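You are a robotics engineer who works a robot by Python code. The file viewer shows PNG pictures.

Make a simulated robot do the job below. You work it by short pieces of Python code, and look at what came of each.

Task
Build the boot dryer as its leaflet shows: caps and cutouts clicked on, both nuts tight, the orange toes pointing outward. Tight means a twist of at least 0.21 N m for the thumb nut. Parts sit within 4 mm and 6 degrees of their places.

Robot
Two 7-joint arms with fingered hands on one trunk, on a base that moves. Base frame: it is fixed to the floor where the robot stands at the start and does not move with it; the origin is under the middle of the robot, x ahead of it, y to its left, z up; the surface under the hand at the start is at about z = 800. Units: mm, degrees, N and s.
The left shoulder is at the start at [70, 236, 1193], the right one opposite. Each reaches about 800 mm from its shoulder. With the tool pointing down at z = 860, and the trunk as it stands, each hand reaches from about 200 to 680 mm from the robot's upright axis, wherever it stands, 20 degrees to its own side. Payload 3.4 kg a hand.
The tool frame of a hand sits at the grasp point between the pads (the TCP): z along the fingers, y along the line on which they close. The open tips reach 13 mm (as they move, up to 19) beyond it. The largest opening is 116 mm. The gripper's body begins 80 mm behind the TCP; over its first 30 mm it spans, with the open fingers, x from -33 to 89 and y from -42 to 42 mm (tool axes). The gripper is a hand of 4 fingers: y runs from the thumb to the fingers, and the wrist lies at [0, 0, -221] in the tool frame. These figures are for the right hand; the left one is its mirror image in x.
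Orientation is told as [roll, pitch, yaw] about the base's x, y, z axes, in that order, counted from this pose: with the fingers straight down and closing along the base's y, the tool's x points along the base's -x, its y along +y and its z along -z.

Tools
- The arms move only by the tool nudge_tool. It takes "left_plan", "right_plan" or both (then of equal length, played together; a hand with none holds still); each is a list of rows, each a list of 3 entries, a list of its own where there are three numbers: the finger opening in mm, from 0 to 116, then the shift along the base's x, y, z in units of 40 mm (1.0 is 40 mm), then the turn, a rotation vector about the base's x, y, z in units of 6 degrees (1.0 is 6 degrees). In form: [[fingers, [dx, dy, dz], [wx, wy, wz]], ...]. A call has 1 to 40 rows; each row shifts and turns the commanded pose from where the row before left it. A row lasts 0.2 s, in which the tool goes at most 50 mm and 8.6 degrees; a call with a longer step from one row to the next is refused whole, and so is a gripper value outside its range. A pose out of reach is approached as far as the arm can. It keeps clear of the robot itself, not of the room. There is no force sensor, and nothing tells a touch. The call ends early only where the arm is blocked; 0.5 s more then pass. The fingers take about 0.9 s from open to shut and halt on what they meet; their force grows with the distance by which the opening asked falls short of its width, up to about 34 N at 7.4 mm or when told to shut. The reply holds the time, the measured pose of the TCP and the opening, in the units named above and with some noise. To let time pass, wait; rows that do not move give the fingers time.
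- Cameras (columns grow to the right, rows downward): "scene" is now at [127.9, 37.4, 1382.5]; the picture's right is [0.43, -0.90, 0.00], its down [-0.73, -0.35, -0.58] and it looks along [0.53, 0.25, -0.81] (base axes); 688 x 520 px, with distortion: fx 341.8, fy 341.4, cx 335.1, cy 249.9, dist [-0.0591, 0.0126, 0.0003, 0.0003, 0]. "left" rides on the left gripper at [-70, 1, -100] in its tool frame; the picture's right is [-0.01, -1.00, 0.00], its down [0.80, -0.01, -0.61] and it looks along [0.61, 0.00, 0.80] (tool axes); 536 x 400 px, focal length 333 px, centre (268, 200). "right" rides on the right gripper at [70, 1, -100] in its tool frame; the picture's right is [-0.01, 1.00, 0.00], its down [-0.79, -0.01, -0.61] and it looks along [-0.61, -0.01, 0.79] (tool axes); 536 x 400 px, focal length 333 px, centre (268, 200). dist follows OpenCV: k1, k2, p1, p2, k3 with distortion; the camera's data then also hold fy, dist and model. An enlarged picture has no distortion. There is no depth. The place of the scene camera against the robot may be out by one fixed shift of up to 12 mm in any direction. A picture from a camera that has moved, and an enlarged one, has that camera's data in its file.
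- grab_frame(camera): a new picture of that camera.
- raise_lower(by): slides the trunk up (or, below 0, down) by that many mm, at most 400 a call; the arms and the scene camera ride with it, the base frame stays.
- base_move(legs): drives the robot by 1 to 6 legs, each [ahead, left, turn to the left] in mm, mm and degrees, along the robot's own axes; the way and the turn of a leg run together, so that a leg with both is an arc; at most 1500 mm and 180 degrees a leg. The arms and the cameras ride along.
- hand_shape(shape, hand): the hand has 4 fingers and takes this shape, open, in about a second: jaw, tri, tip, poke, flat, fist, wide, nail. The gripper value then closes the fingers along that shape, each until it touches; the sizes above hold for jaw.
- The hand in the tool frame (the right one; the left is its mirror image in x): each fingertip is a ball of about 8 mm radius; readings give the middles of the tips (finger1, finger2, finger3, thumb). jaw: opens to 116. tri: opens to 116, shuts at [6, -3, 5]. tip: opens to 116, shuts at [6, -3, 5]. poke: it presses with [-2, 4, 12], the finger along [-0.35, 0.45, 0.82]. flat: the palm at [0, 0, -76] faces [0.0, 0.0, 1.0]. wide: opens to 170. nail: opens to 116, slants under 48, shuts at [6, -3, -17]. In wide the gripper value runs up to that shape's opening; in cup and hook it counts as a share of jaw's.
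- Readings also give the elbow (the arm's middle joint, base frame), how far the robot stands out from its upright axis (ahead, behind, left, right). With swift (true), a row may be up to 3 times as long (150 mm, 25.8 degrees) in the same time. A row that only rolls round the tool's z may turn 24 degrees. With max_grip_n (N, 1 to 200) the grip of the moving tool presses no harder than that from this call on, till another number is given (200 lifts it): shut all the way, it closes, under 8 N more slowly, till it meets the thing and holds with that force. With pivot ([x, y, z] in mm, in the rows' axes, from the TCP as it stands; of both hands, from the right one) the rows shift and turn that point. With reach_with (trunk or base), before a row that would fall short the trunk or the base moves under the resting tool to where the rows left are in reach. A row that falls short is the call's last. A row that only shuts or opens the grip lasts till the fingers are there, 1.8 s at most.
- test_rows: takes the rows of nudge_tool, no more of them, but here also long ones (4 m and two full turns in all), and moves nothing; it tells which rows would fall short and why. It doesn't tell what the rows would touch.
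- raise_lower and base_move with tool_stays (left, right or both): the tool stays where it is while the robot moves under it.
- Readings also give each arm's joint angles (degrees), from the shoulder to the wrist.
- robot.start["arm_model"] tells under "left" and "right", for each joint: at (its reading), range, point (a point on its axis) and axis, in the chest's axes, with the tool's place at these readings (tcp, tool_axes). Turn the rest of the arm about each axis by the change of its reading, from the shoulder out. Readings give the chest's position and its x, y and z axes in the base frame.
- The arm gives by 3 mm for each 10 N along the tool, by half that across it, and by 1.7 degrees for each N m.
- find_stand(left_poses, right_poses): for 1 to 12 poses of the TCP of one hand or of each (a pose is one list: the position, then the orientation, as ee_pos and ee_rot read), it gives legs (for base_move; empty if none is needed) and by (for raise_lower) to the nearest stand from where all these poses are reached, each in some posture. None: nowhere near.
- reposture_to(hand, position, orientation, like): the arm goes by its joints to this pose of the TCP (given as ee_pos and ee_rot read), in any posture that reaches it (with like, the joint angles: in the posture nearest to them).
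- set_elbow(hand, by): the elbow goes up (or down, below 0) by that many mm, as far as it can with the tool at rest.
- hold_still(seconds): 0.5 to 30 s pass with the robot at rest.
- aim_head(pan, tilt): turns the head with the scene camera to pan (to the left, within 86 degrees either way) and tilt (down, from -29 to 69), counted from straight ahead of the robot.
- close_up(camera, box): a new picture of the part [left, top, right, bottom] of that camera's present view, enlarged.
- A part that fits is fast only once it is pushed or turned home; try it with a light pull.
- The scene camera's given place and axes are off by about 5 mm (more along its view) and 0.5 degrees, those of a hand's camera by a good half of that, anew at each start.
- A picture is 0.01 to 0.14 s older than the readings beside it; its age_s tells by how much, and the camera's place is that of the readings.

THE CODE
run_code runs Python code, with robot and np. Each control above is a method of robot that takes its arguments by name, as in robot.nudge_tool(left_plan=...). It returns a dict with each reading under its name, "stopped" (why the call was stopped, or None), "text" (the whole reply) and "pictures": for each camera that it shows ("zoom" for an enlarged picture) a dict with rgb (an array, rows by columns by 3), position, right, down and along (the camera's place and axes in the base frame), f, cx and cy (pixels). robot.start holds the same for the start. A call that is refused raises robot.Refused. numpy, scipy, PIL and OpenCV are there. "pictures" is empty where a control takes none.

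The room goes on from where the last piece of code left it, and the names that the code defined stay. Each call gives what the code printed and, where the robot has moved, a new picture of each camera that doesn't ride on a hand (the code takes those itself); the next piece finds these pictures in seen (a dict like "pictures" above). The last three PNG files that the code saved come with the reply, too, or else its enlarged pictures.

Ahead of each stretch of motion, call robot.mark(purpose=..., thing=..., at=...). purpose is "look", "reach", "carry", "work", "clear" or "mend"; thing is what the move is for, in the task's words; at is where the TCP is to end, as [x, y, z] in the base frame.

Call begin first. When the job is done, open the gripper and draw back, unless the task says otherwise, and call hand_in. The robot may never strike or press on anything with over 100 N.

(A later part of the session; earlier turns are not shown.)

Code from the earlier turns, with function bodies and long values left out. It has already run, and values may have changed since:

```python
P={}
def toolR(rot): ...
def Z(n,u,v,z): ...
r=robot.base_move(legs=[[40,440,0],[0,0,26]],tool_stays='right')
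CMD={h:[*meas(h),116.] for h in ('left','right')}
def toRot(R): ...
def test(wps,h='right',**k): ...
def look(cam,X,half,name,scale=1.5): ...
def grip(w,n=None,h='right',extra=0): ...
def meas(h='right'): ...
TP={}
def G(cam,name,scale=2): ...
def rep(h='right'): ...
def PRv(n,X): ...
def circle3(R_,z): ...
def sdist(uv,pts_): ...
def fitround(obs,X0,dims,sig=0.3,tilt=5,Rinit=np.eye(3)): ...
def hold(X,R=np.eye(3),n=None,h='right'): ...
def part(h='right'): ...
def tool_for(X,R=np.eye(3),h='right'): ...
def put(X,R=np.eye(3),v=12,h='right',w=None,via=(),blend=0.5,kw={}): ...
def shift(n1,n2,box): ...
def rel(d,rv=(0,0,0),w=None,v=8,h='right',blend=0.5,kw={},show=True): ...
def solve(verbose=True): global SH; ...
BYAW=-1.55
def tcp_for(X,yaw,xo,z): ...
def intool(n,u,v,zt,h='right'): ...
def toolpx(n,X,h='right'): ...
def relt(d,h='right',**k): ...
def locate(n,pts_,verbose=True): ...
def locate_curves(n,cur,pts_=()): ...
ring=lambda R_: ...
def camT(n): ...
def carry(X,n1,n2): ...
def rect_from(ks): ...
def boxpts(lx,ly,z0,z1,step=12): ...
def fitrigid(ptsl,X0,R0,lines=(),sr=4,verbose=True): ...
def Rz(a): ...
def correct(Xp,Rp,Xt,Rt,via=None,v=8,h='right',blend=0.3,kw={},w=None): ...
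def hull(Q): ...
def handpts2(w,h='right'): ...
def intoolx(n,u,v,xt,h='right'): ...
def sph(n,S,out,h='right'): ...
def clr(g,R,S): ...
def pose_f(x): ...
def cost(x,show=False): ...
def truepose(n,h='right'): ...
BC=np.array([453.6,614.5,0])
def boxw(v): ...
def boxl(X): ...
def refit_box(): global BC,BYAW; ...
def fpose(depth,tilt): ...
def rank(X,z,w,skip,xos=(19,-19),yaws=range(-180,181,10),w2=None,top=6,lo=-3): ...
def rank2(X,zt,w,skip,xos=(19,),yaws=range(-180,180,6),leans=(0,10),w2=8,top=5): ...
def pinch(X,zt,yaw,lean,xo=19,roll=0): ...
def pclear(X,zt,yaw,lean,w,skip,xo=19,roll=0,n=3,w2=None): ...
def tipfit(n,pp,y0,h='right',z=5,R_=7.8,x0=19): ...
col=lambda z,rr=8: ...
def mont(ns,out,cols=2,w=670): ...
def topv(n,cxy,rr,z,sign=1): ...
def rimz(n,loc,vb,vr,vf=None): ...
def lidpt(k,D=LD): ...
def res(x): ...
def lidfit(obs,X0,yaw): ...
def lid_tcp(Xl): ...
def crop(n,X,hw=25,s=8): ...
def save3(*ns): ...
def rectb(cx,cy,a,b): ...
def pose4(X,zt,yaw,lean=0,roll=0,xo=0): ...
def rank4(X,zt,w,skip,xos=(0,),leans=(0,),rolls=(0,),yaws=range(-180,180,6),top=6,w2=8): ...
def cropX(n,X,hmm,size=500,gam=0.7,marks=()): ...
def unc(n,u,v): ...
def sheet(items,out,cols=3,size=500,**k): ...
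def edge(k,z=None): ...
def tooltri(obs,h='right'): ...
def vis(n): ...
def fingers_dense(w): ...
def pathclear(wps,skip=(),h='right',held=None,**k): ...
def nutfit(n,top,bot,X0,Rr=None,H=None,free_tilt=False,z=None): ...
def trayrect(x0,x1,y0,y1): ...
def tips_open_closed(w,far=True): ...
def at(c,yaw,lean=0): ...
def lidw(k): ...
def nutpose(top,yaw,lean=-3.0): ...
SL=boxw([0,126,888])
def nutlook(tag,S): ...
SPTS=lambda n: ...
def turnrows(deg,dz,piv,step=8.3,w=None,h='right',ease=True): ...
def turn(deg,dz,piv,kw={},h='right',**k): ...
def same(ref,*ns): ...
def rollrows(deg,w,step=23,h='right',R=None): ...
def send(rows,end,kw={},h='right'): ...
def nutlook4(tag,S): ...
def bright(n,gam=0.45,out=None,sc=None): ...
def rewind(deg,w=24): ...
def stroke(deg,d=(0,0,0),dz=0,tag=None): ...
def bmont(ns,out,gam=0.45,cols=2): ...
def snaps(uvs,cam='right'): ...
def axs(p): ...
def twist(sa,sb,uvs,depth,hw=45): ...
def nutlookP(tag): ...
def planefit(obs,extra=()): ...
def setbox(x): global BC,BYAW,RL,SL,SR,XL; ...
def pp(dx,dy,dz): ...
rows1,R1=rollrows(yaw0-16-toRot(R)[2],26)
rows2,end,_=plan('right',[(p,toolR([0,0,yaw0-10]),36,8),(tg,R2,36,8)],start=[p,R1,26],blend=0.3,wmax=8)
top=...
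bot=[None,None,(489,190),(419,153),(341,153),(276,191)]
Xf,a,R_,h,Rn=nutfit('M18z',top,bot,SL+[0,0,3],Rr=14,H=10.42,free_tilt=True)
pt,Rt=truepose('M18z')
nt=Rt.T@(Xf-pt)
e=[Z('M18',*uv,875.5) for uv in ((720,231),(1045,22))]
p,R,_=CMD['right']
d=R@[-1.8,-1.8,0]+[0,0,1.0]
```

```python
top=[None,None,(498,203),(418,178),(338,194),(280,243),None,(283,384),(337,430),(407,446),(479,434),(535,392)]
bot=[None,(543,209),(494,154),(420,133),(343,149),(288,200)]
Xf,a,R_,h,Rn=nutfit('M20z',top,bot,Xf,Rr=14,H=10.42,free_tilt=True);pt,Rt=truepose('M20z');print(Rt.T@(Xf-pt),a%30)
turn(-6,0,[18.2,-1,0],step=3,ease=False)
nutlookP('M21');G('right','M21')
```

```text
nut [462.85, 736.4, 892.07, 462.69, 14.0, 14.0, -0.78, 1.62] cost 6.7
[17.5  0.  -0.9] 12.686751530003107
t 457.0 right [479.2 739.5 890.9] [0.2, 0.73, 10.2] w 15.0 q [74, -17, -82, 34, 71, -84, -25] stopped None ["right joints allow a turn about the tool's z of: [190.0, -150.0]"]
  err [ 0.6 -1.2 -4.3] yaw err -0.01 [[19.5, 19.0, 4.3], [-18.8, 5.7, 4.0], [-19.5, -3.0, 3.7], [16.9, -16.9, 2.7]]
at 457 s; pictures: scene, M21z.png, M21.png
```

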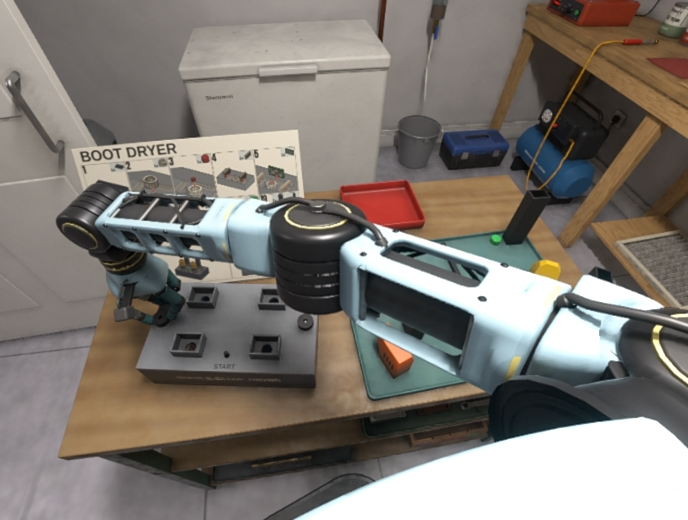

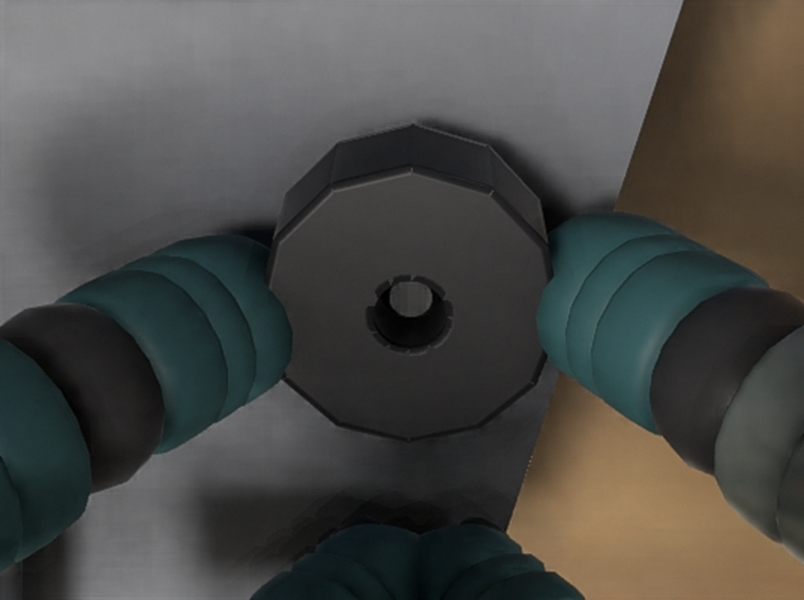

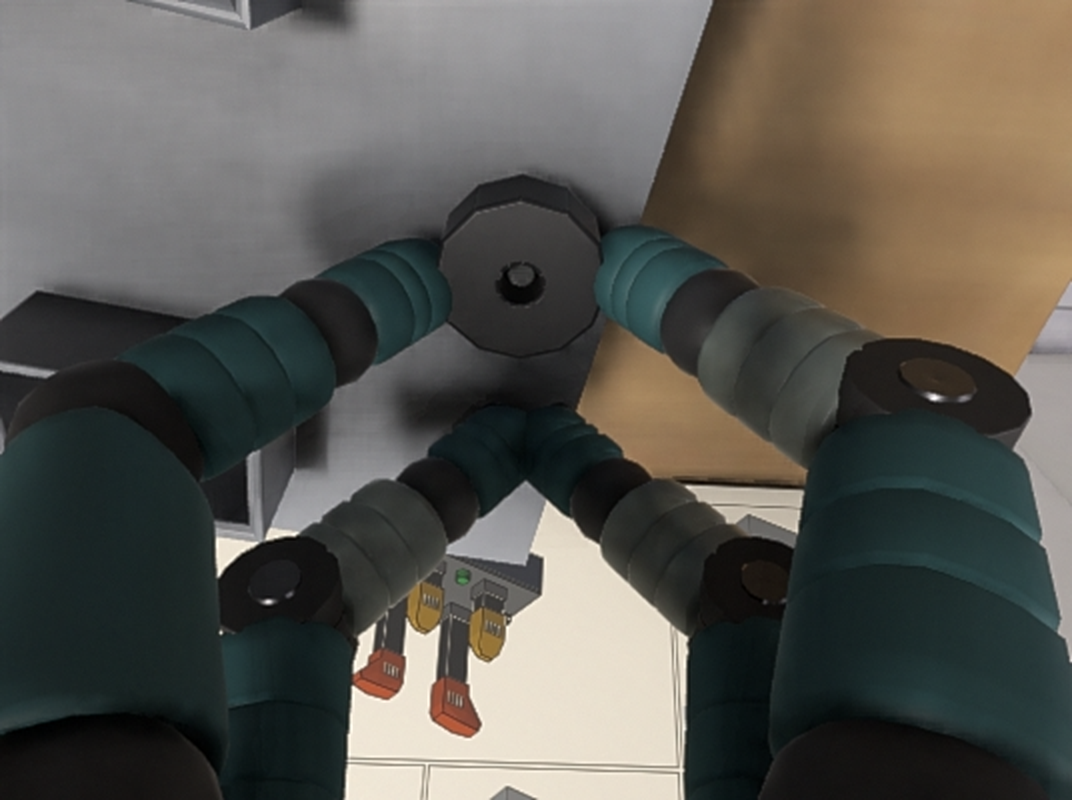

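```python
G('right','N0');nutlookP('N0');look('scene',boxw([0,126,890]) if True else None,60,'N0s')
print(r['right_fingertips'],r.get('right_opening'), meas('right')[0], toRot(meas('right')[1]) if 'toRot' in globals() else '')
print(toRot(CMD['right'][1]))
print(r['text'])
```

```text
[[19.5, 19.0, 4.3], [-18.8, 5.7, 4.0], [-19.5, -3.0, 3.7], [16.9, -16.9, 2.7]] None [479.2 739.5 890.9] [ 0.2  0.7 10.2]
[ 0.   0.  10.2]
t: 457.0
left_ee_pos: [250.5, 982.5, 1102.9]
left_ee_rot: [-0.2, 0.2, 25.0]
left_gripper_width: 115.8
left_shape: jaw
left_fingertips: [[-19.1, 66.2, 4.7], [19.5, 67.3, 5.6], [18.9, -67.1, 5.2], [-18.8, -66.2, 5.2]]
left_joint angles: [61.7, 75.6, -38.4, 103.8, 88.8, -114.9, 114.9]
left_elbow: [-28.6, 952.1, 1195.3]
right_ee_pos: [480.6, 739.0, 891.6]
right_ee_rot: [0.2, 0.5, 10.1]
right_gripper_width: 15.0
right_shape: tri
right_fingertips: [[19.5, 19.0, 4.3], [-18.8, 5.7, 4.0], [-19.5, -3.0, 3.7], [16.9, -16.9, 2.7]]
right_joint angles: [74.0, -17.2, -81.9, 33.7, 71.4, -84.2, -24.6]
right_elbow: [378.7, 451.5, 1156.1]
right joints allow a turn about the tool's z of: [190.0, -150.0]
trunk travel left (down, up): [-724.0, 216.0]
robot x, y, heading: [39.8, 434.6, 25.0]
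stands out: [579.0, 263.0, 566.0, 299.0]
chest position: [43.1, 437.7, 1218.8]
chest axes: [[0.9073, 0.4204, -0.0027], [-0.4205, 0.9073, -0.002], [0.0016, 0.0029, 1.0]]
head pan, tilt: [-27.0, 49.9]
at 457 s; pictures: N0.png, N0z.png, N0s.png
```

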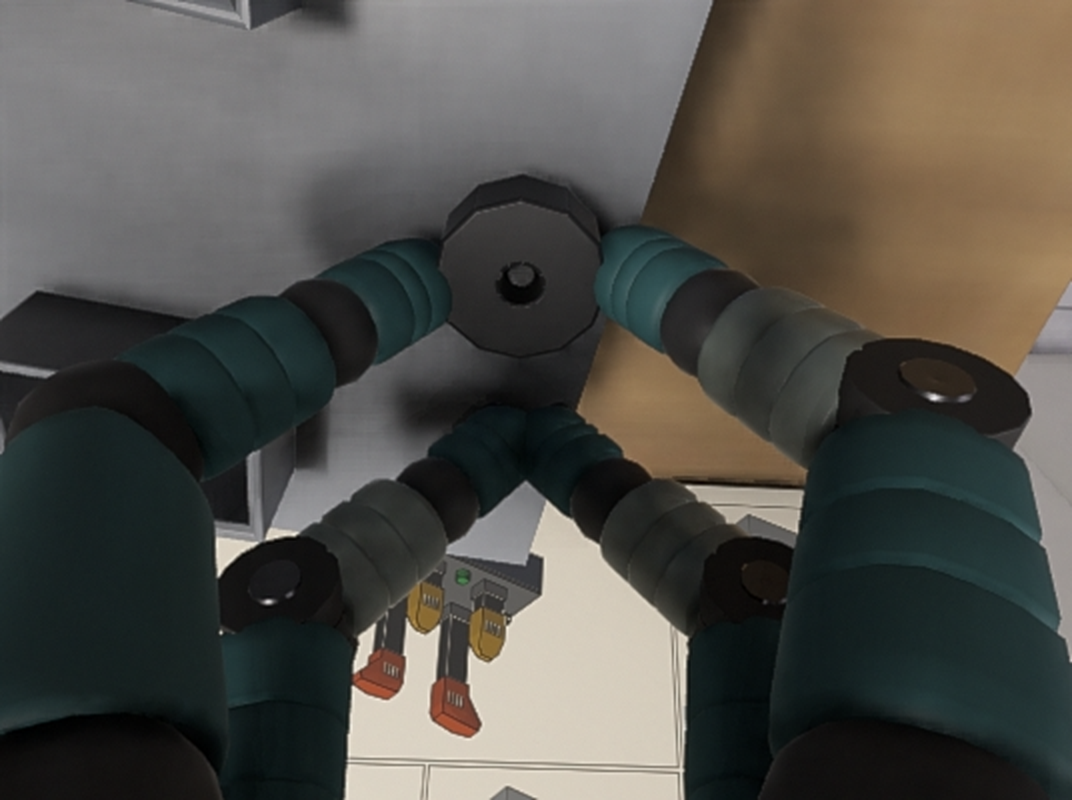

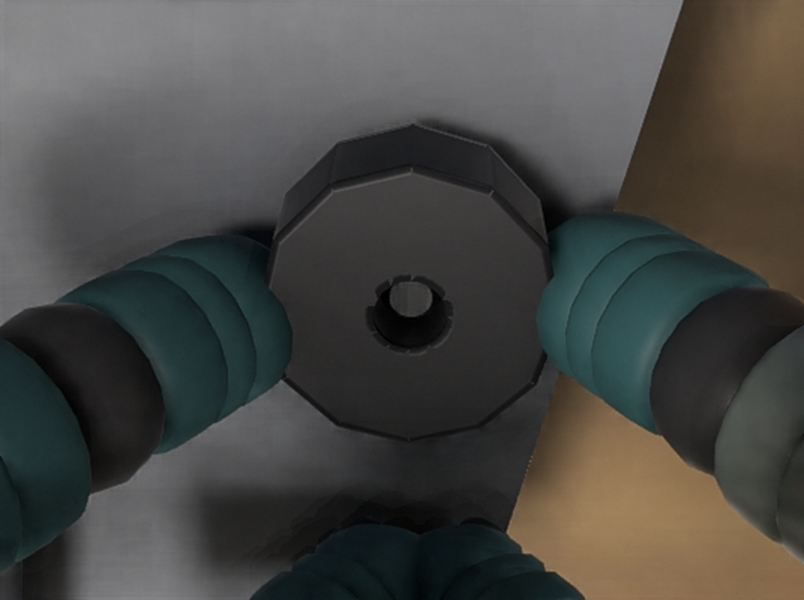

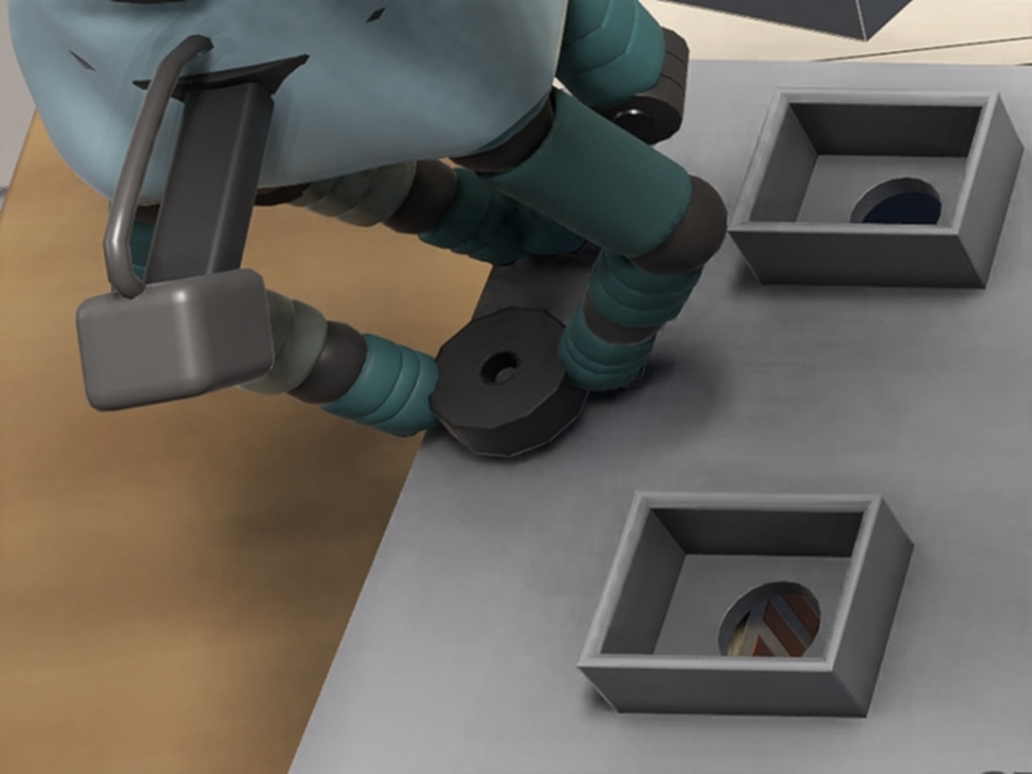

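```python
top0=[(412,170),(332,190),(272,256),None,(283,377),(338,427),(410,440),(476,427),(533,385),None,(552,262),(492,190)]
a=nutfit('N0z',top0,[(413,124),(339,142),(287,195),None,None,None,None,None,None,None,(538,195),(488,145)],[461,735,890],Rr=14)
pt,Rt=meas('right');print(Rt.T@(a[0]-pt))
robot.mark(purpose='work',thing='left thumb nut',at=[477.5,739,891])
turn(-5,0,[18.3,0,0],kw={'max_grip_n':200})
G('right','N1');nutlookP('N1')
```

```text
nut [461.86, 736.12, 891.08, 188.61, 14.0, 12.05, -0.0, 0.0] cost 30.4
[17.6 -0.2  0.1]
t 458.1 right [483.4 737.2 891.1] [0.07, 0.41, 4.28] w 15.3 q [74, -16, -82, 35, 71, -85, -18] stopped None ["right joints allow a turn about the tool's z of: [190.0, -150.0]"]
  err [ 4.7 -1.9 -4.1] yaw err -0.93 [[18.8, 17.0, 3.8], [-18.8, 5.7, 4.0], [-19.5, -3.0, 3.7], [17.3, -17.4, 2.8]]
at 458 s; pictures: scene, N1.png, N1z.png
```

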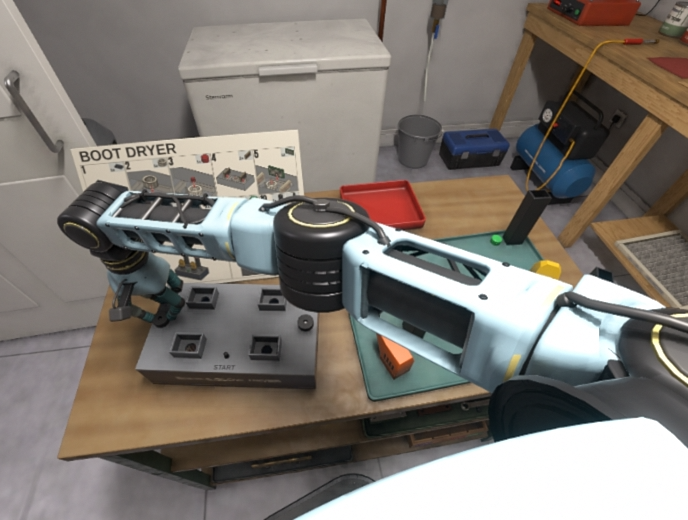

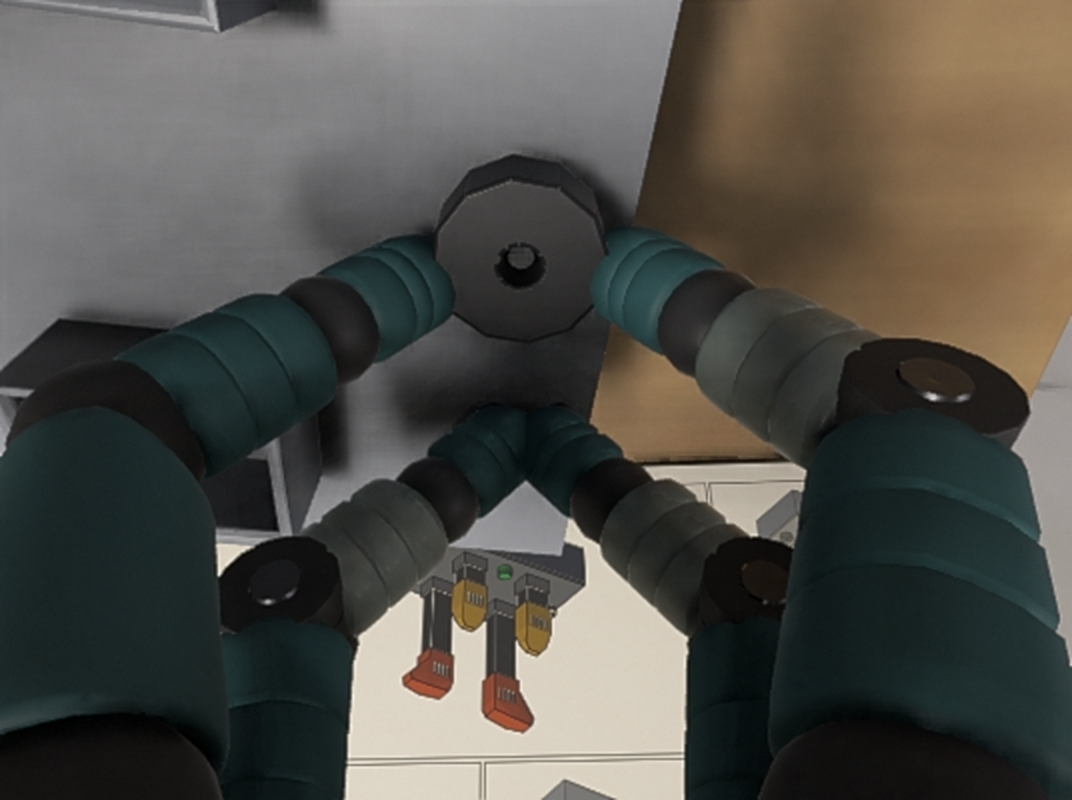

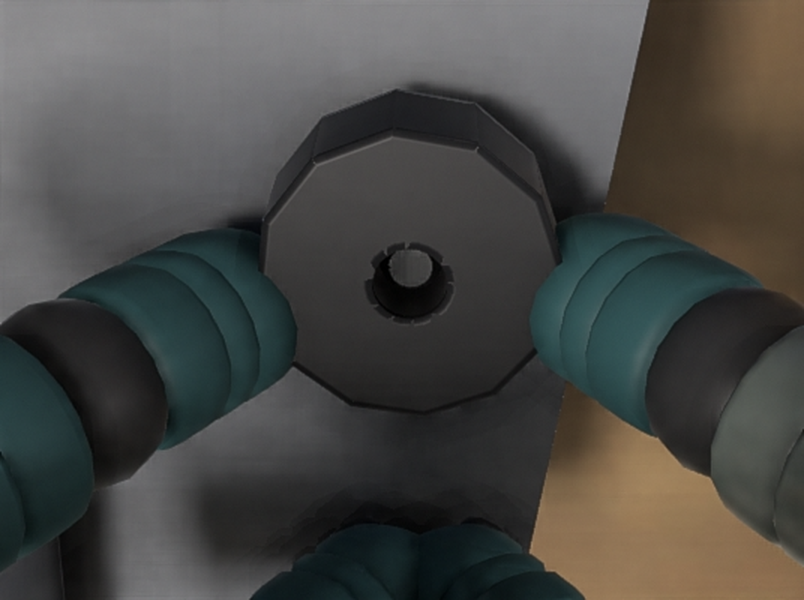

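```python
top1=[(393,135),(315,162),(268,222),None,(296,367),(352,404),(424,412),(492,394),(538,350),None,(548,200),(477,147)]
a1=nutfit('N1z',top1,[(397,90),(322,116),(276,173),None,None,None,None,None,None,None,(536,152),(474,102)],[461,735,890],Rr=14)
pt,Rt=meas('right');print(Rt.T@(a1[0]-pt),toRot(Rt))
print(toRot(TP['N0z']['right'][1]),toRot(TP['N1z']['right'][1]),toRot(TP['N0']['right'][1]),toRot(TP['N1']['right'][1]))
ys=[toRot(meas('right')[1])[2] for i in range(10)];print(np.round(ys,2))
# lid edge direction in each
for n,pp in (('N0z',[(683,0),(618,210),(520,490)]),('N1z',[(650,0),(606,208),(542,490)])):
    Q=np.array([Z(n,u,v,875.2) for u,v in pp]);d=Q[-1]-Q[0];print(n,np.degrees(np.arctan2(d[1],d[0])),Q.round(1).tolist())
```

```text
nut [462.71, 735.45, 891.06, 908.95, 14.0, 12.14, -0.0, 0.0] cost 27.6
[20.8 -0.2  0.2] [0.1 0.4 4.3]
[ 0.2  0.7 10.2] [0.1 0.4 4.3] [ 0.2  0.7 10.2] [0.1 0.4 4.3]
[4.3 4.3 4.3 4.3 4.3 4.3 4.3 4.3 4.3 4.3]
N0z -2.8981862511190912 [[433.8, 756.7, 875.2], [454.3, 756.2, 875.2], [490.2, 753.9, 875.2]]
N1z -3.0242862328920603 [[440.4, 756.0, 875.2], [460.4, 755.1, 875.2], [496.0, 753.0, 875.2]]
at 458 s; pictures: none, as the robot has not moved
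```

```python
UV=[(217,29),(275,8),(62,320),(285,535),(562,553),(505,573),(710,485),(565,781),(690,765),(793,492),(508,700)]
sA=snaps(UV)
robot.mark(purpose='clear',thing='left thumb nut',at=[481,738,891])
grip(27,200)
sB=snaps(UV)
G('right','N2');nutlookP('N2')
DP=[('z',896.8),('z',875.2),('z',875.2),('z',896.8),('z',875.2),('d',260),('d',230),('d',290),('d',285),('d',245),('d',275)]
twist(sA,sB,UV,DP)
```

```text
t 459.6 right [479.7 737.8 891.8] [0.04, 0.61, 3.99] w 28.2 q [76, -16, -86, 35, 76, -83, -18] stopped None ["right joints allow a turn about the tool's z of: [190.0, -150.0]"]
  tips [[19.0, 21.3, 4.6], [-19.2, 20.9, 3.4], [-19.1, -21.1, 4.0], [18.7, -21.8, 4.2]]
   (217, 29) score 0.92 shift 3.6 87.3 dist 102
   (275, 8) score 0.7 shift 0.0 78.4 dist 122
   (62, 320) score 0.99 shift 14.9 44.9 dist 162
   (285, 535) score 0.58 shift 17.3 -143.2 dist 149
   (562, 553) score 0.78 shift -6.3 23.5 dist 178
   (505, 573) score 0.99 shift -1.7 19.0 dist 260
   (710, 485) score 0.59 shift 159.6 13.6 dist 230
   (565, 781) score 0.52 shift 1 12 dist 290
   (690, 765) score 0.49 shift 117.1 45.1 dist 285
   (793, 492) score 0.72 shift 27.7 17.1 dist 245
   (508, 700) score 0.99 shift -1.2 17.1 dist 275
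turn of the hand (base axes) [-0.032, 0.188, -0.302] sd [0.093, 0.091, 0.047] shift [-2.93, 0.97, 0.65] rms 40.7
at 460 s; pictures: scene, N2.png, N2z.png
```

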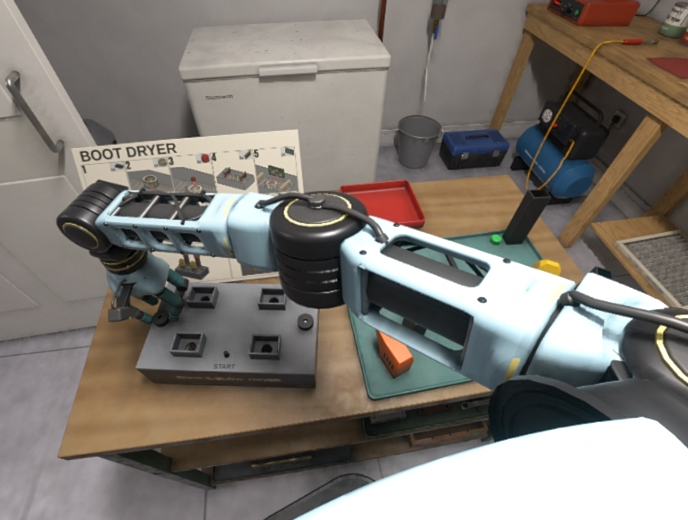

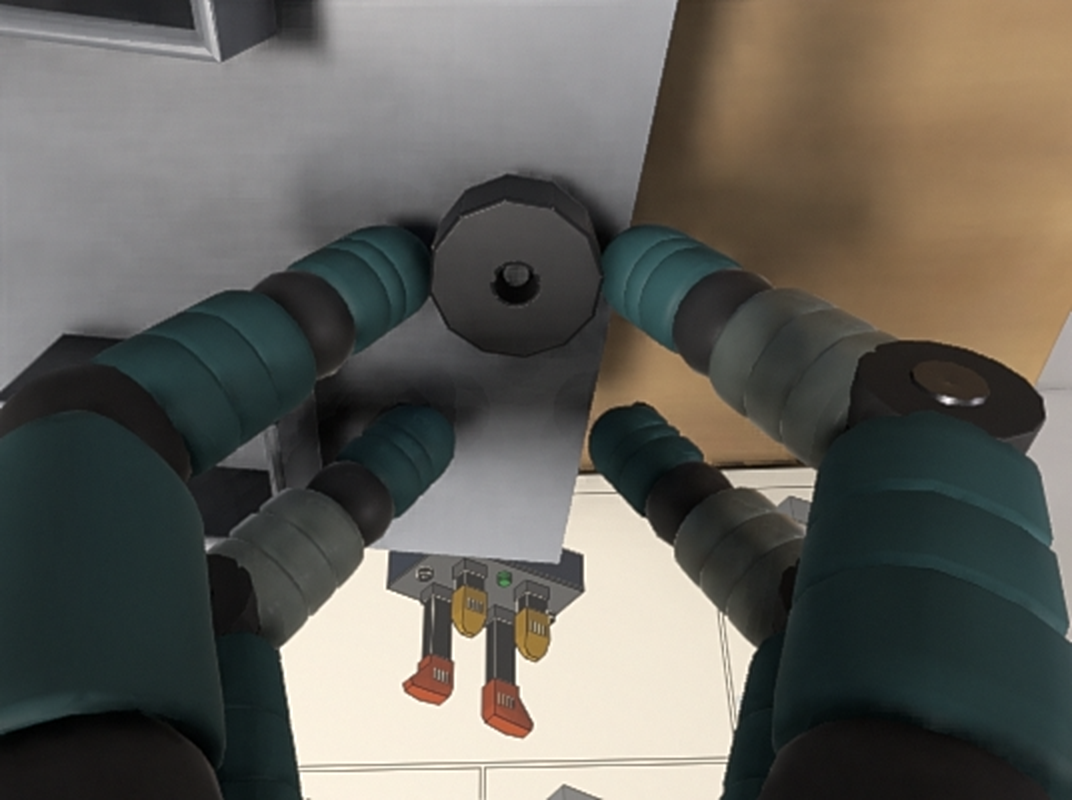

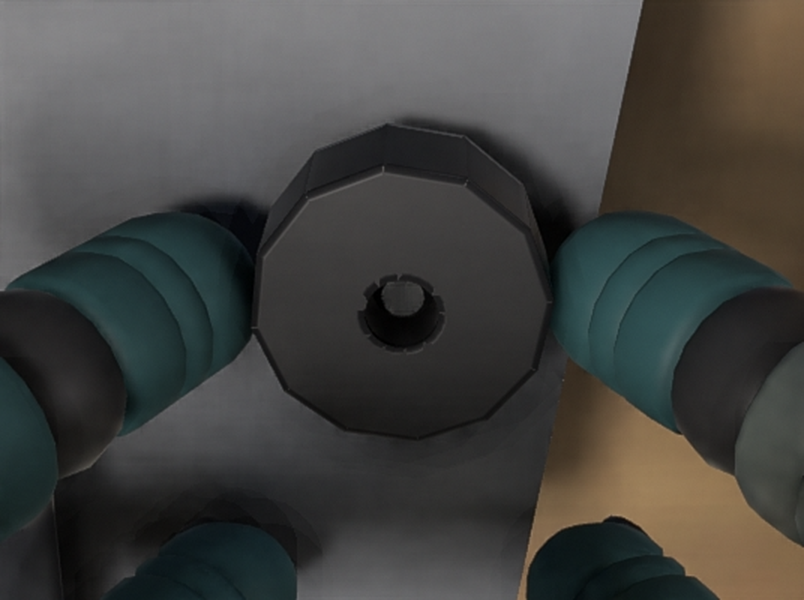

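```python
def sub(s,idx): return ([s[0][i] for i in idx],s[1])
for idx in ([0,1,2,4,5,10],[0,2,5,10],[0,1,2,5,10]):
    twist(sub(sA,idx),sub(sB,idx),[UV[i] for i in idx],[DP[i] for i in idx])
print(toRot(TP['N1']['right'][1]),toRot(TP['N2']['right'][1]),toRot(CMD['right'][1]))
print(TP['N1']['right'][0],TP['N2']['right'][0],CMD['right'][0])
print([n for n in P if n[0] in 'KLM'])
```

```text
(217, 29) score 0.92 shift 3.6 87.3 dist 102
   (275, 8) score 0.7 shift 0.0 78.4 dist 122
   (62, 320) score 0.99 shift 14.9 44.9 dist 162
   (562, 553) score 0.78 shift -6.3 23.5 dist 178
   (505, 573) score 0.99 shift -1.7 19.0 dist 260
   (508, 700) score 0.99 shift -1.2 17.1 dist 275
turn of the hand (base axes) [-0.005, 0.269, -0.239] sd [0.079, 0.069, 0.04] shift [-2.88, 0.94, 0.81] rms 0.53
   (217, 29) score 0.92 shift 3.6 87.3 dist 102
   (62, 320) score 0.99 shift 14.9 44.9 dist 162
   (505, 573) score 0.99 shift -1.7 19.0 dist 260
   (508, 700) score 0.99 shift -1.2 17.1 dist 275
turn of the hand (base axes) [0.012, 0.298, -0.25] sd [0.147, 0.156, 0.1] shift [-2.82, 0.97, 0.93] rms 0.19
   (217, 29) score 0.92 shift 3.6 87.3 dist 102
   (275, 8) score 0.7 shift 0.0 78.4 dist 122
   (62, 320) score 0.99 shift 14.9 44.9 dist 162
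   (505, 573) score 0.99 shift -1.7 19.0 dist 260
   (508, 700) score 0.99 shift -1.2 17.1 dist 275
turn of the hand (base axes) [0.003, 0.31, -0.248] sd [0.117, 0.11, 0.064] shift [-2.85, 1.01, 1.01] rms 0.45
[0.1 0.4 4.3] [0.  0.6 4. ] [0.  0.  5.2]
[483.4 737.2 891.1] [479.7 737.8 891.8] [478.8 739.1 895.2]
['L1', 'L1z', 'L1y', 'L1x', 'L2', 'L3', 'L4', 'L4z', 'L4y', 'L4x', 'L5', 'L5z', 'L5y', 'L5x', 'L6y', 'L7y', 'L8y', 'M1', 'M1z', 'M2z', 'M2', 'M3z', 'M4z', 'M5z', 'M6z', 'M7', 'M7z', 'M8', 'M8z', 'M9', 'M9z', 'M10z', 'M10', 'M11az', 'M11bz', 'M12z', 'M12', 'M13az', 'M13bz', 'M14z', 'M14', 'M15az', 'M15bz', 'M16az', 'M16bz', 'M17z', 'M18z', 'M18', 'M19z', 'M20z', 'M20', 'M21z', 'M21']
at 460 s; pictures: none, as the robot has not moved
```

```python
bmont(['M18z','M19z','M20z','M21z','N1z','N2z'],'cmpL',gam=0.6,cols=2)
print(list(P)[-140:])
for n in ['M17z','M18z','M19z','M20z','M21z','N1z','N2z']: print(n,TP[n]['right'][0],toRot(TP[n]['right'][1]))
```

```text
['L1', 'sL1', 'L1z', 'L1y', 'L1x', 'sL1l', 'L2', 'L3', 'L4', 'sL4', 'L4z', 'L4y', 'L4x', 'L5', 'sL5', 'sL5a', 'sL5b', 'L5z', 'L5y', 'L5x', 'sL6', 'sL6a', 'sL6b', 'sL6c', 'L6y', 'sL7', 'L7y', 'sL8', 'L8y', 'sH', 'N1', 'N1z', 'sN1', 'sB1', 'sT1', 'sT2', 'N1w', 'N1v', 'N2z', 'N2', 'sN2', 'N3z', 'N4z', 'N5z', 'N6z', 'N7z', 'N8z', 'N8', 'N9z', 'N10z', 'N11z', 'N12', 'N12z', 'sN12', 'N12a', 'N12b', 'N13a', 'N13z', 'sN13', 'N14a', 'N14z', 'sN14', 'N15', 'N15z', 'sN15', 'N15a', 'N15b', 'N16z', 'N16', 'N17z', 'N18z', 'N18', 'N19z', 'N19', 'N19a', 'N20az', 'N20bz', 'N21z', 'N21', 'N22az', 'N22bz', 'N23z', 'N23', 'N24az', 'N24bz', 'N25', 'sB2', 'N26z', 'N26', 'N27z', 'N27', 'N28z', 'N29z', 'N29', 'N30z', 'N30', 'sB3', 'M1', 'M1z', 'sB4', 'M2z', 'M2', 'sT3', 'M3z', 'sM3', 'M4z', 'M5z', 'M6z', 'M7', 'M7z', 'sM7', 'M8',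 'M8z', 'M9', 'M9z', 'M10z', 'M10', 'M11az', 'M11bz', 'M12z', 'M12', 'M13az', 'M13bz', 'M14z', 'M14', 'M15az', 'M15bz', 'M16az', 'M16bz', 'M17z', 'M18z', 'M18', 'M19z', 'M20z', 'M20', 'M21z', 'M21', 'N0', 'N0z', 'N0s']
M17z [461.5 736.5 890.9] [ -0.2   0.5 -24.9]
M18z [468.9 750.5 891.8] [ 0.3  0.3 50.2]
M19z [472.9 749.7 892. ] [ 0.2  0.5 50.1]
M20z [479.7 741.1 891. ] [ 0.2  0.4 15.8]
M21z [479.2 739.5 890.9] [ 0.2  0.7 10.2]
N1z [483.4 737.2 891.1] [0.1 0.4 4.3]
N2z [479.7 737.8 891.8] [0.  0.6 4. ]
at 460 s; pictures: cmpL.png
```

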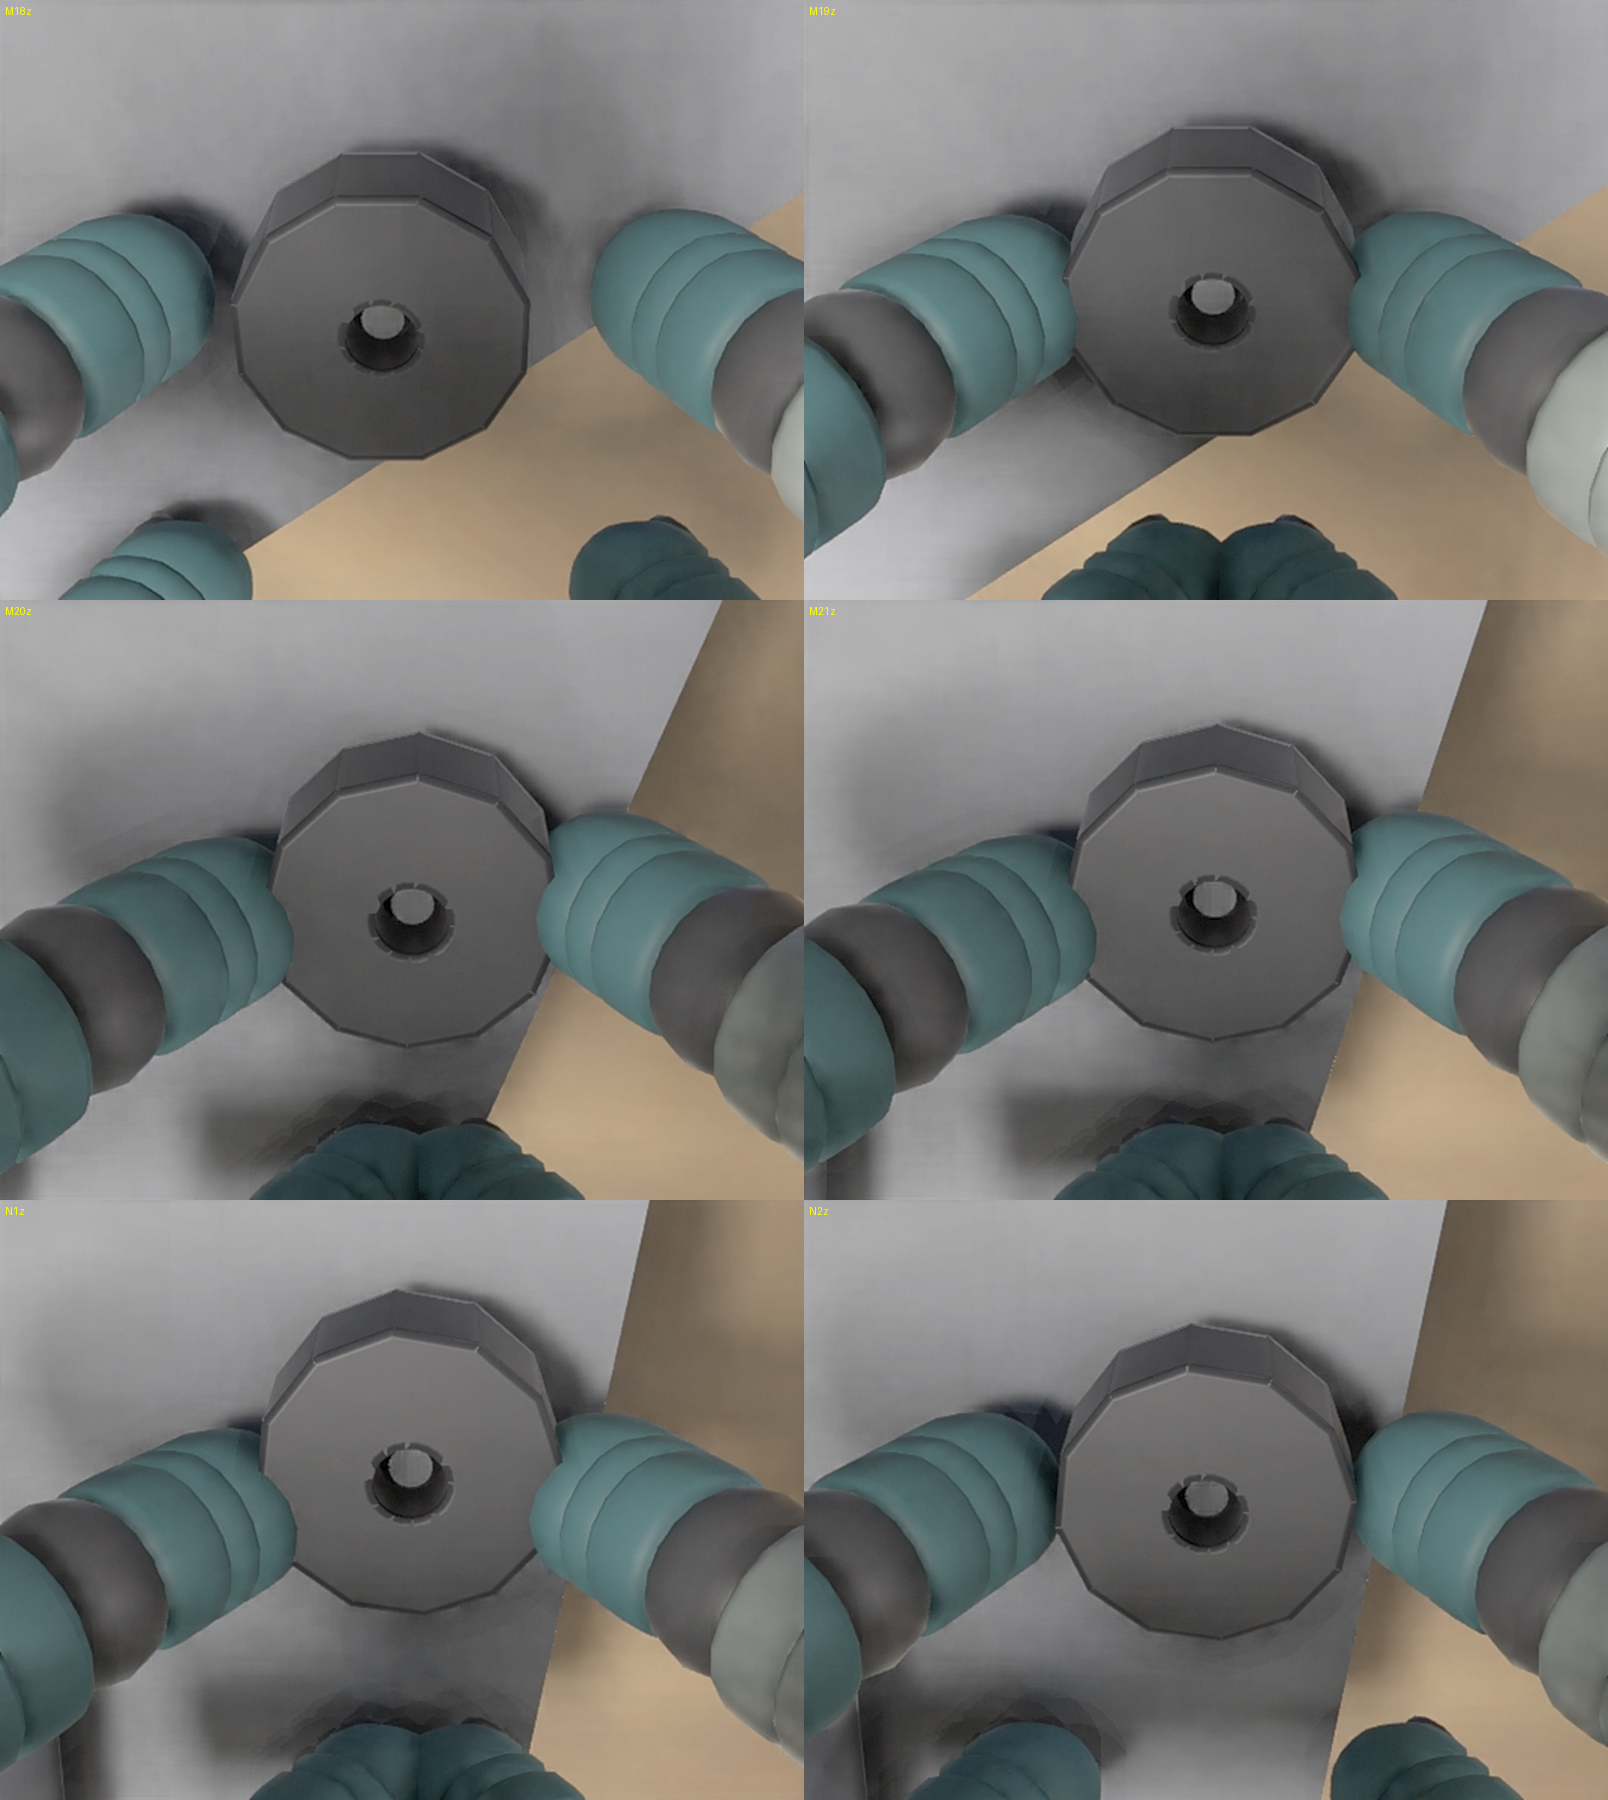

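```python
ns=['N24bz','N26z','N27z','N28z','N29z','N30z']
bmont(ns,'cmpR',gam=0.6,cols=2)
for n in ns: print(n,TP[n]['right'][0],toRot(TP[n]['right'][1]))
```

```text
N24bz [452.9 486.1 892.3] [   0.2    0.3 -176.8]
N26z [453.1 489.6 892.3] [   0.1    0.2 -177. ]
N27z [464.9 476.9 892.1] [ -0.    0.2 -53.8]
N28z [463.6 476.7 892.7] [  0.1   0.2 -53.9]
N29z [451.5 474.6 892.6] [  0.1   0.4 -93.5]
N30z [445.6 477.2 892.3] [   0.2    0.5 -113.8]
at 460 s; pictures: cmpR.png
```

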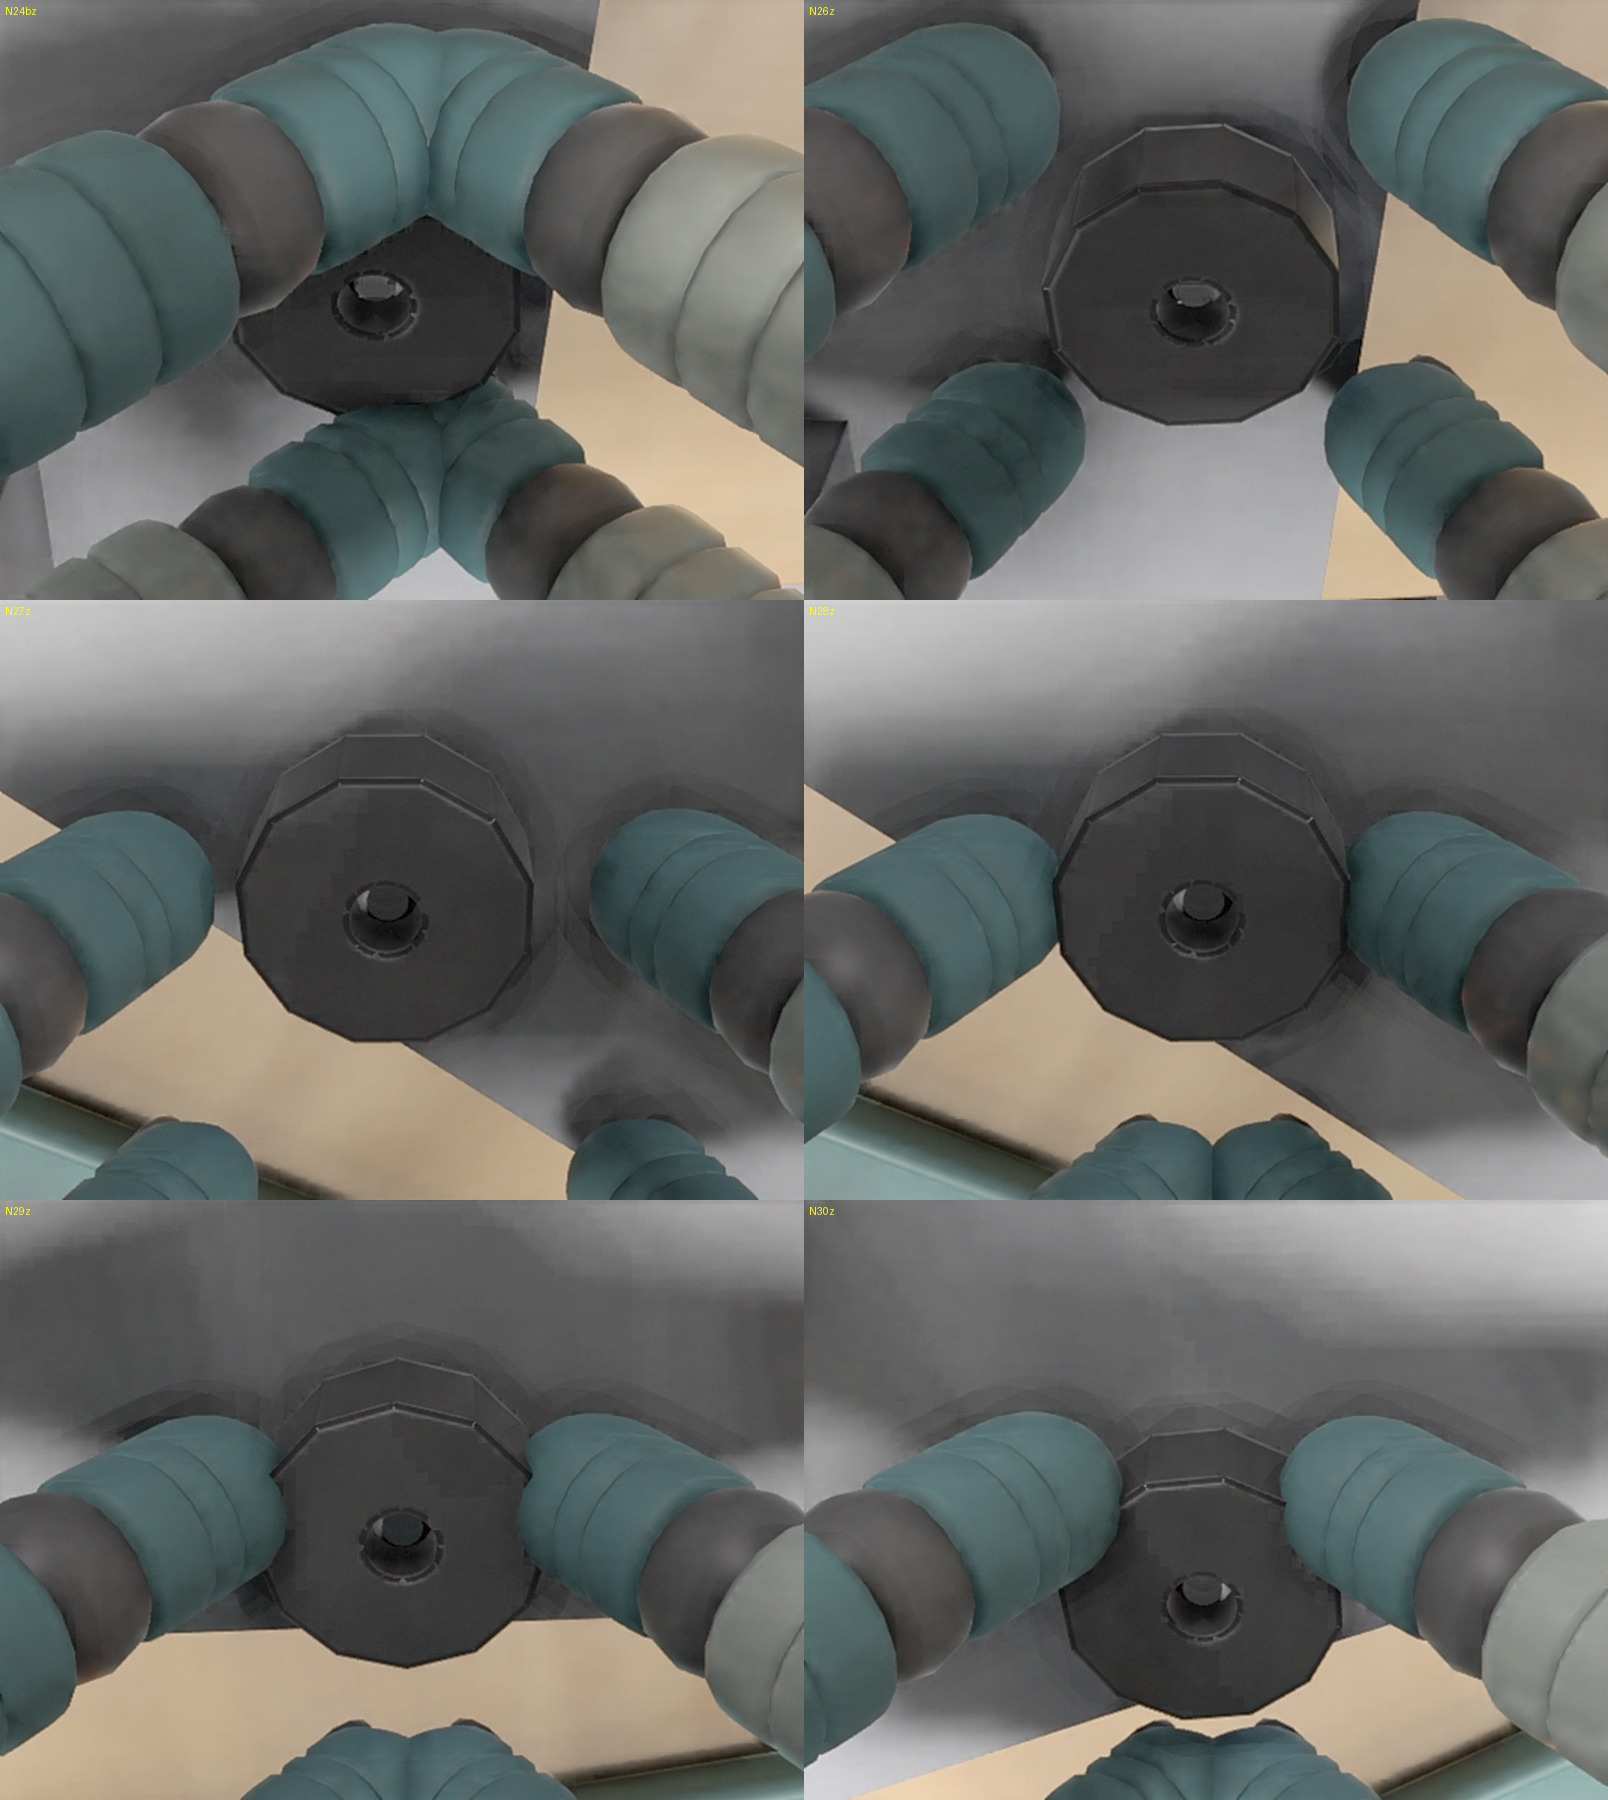

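```python
XR=boxw([0,-126,0]);print(XR,BC,BYAW)
g,R=pose4(XR,890.7,-70,xo=18.3);print(g)
p0=CMD['right'][0]
wp=[(p0+[0,0,30],None,31,12),(p0+[0,-40,42],toolR([0,0,-5]),34,35),(g+[0,25,38],R,36,40),(g+[0,0,20],R,36,12)]
print(pathclear(wp,skip=('studL',)));test(wp)
```

```text
[447.4 483.3   0. ] [453.5 609.2   0. ] -2.781689326076807
[453.6 466.1 895.2]
[(7.6, 'boxlid', 0), (10.9, 'sBL', 0), (14.0, 'studR', 18), (19.4, 'sBR', 15)]
19 every row is in reach
right fingertips at the last pose, as now bent (base frame): [[468.0, 490.0, 907.0], [480.0, 454.0, 907.0], [440.0, 440.0, 907.0], [427.0, 476.0, 907.0]]
at 460 s; pictures: scene
```

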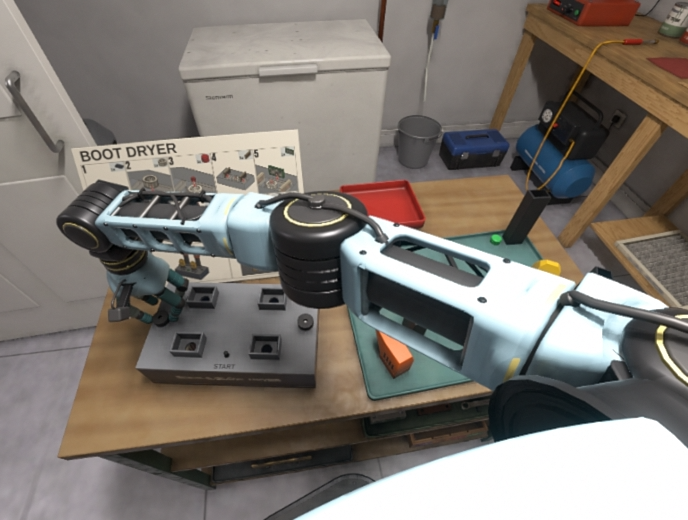

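```python
look('scene',[447,483,885],25,'sQ0');bright('sQ0',0.5)
look('scene',[453,560,885],130,'sQ1')
```

```text
at 460 s; pictures: sQ0.png, sQ1.png
```

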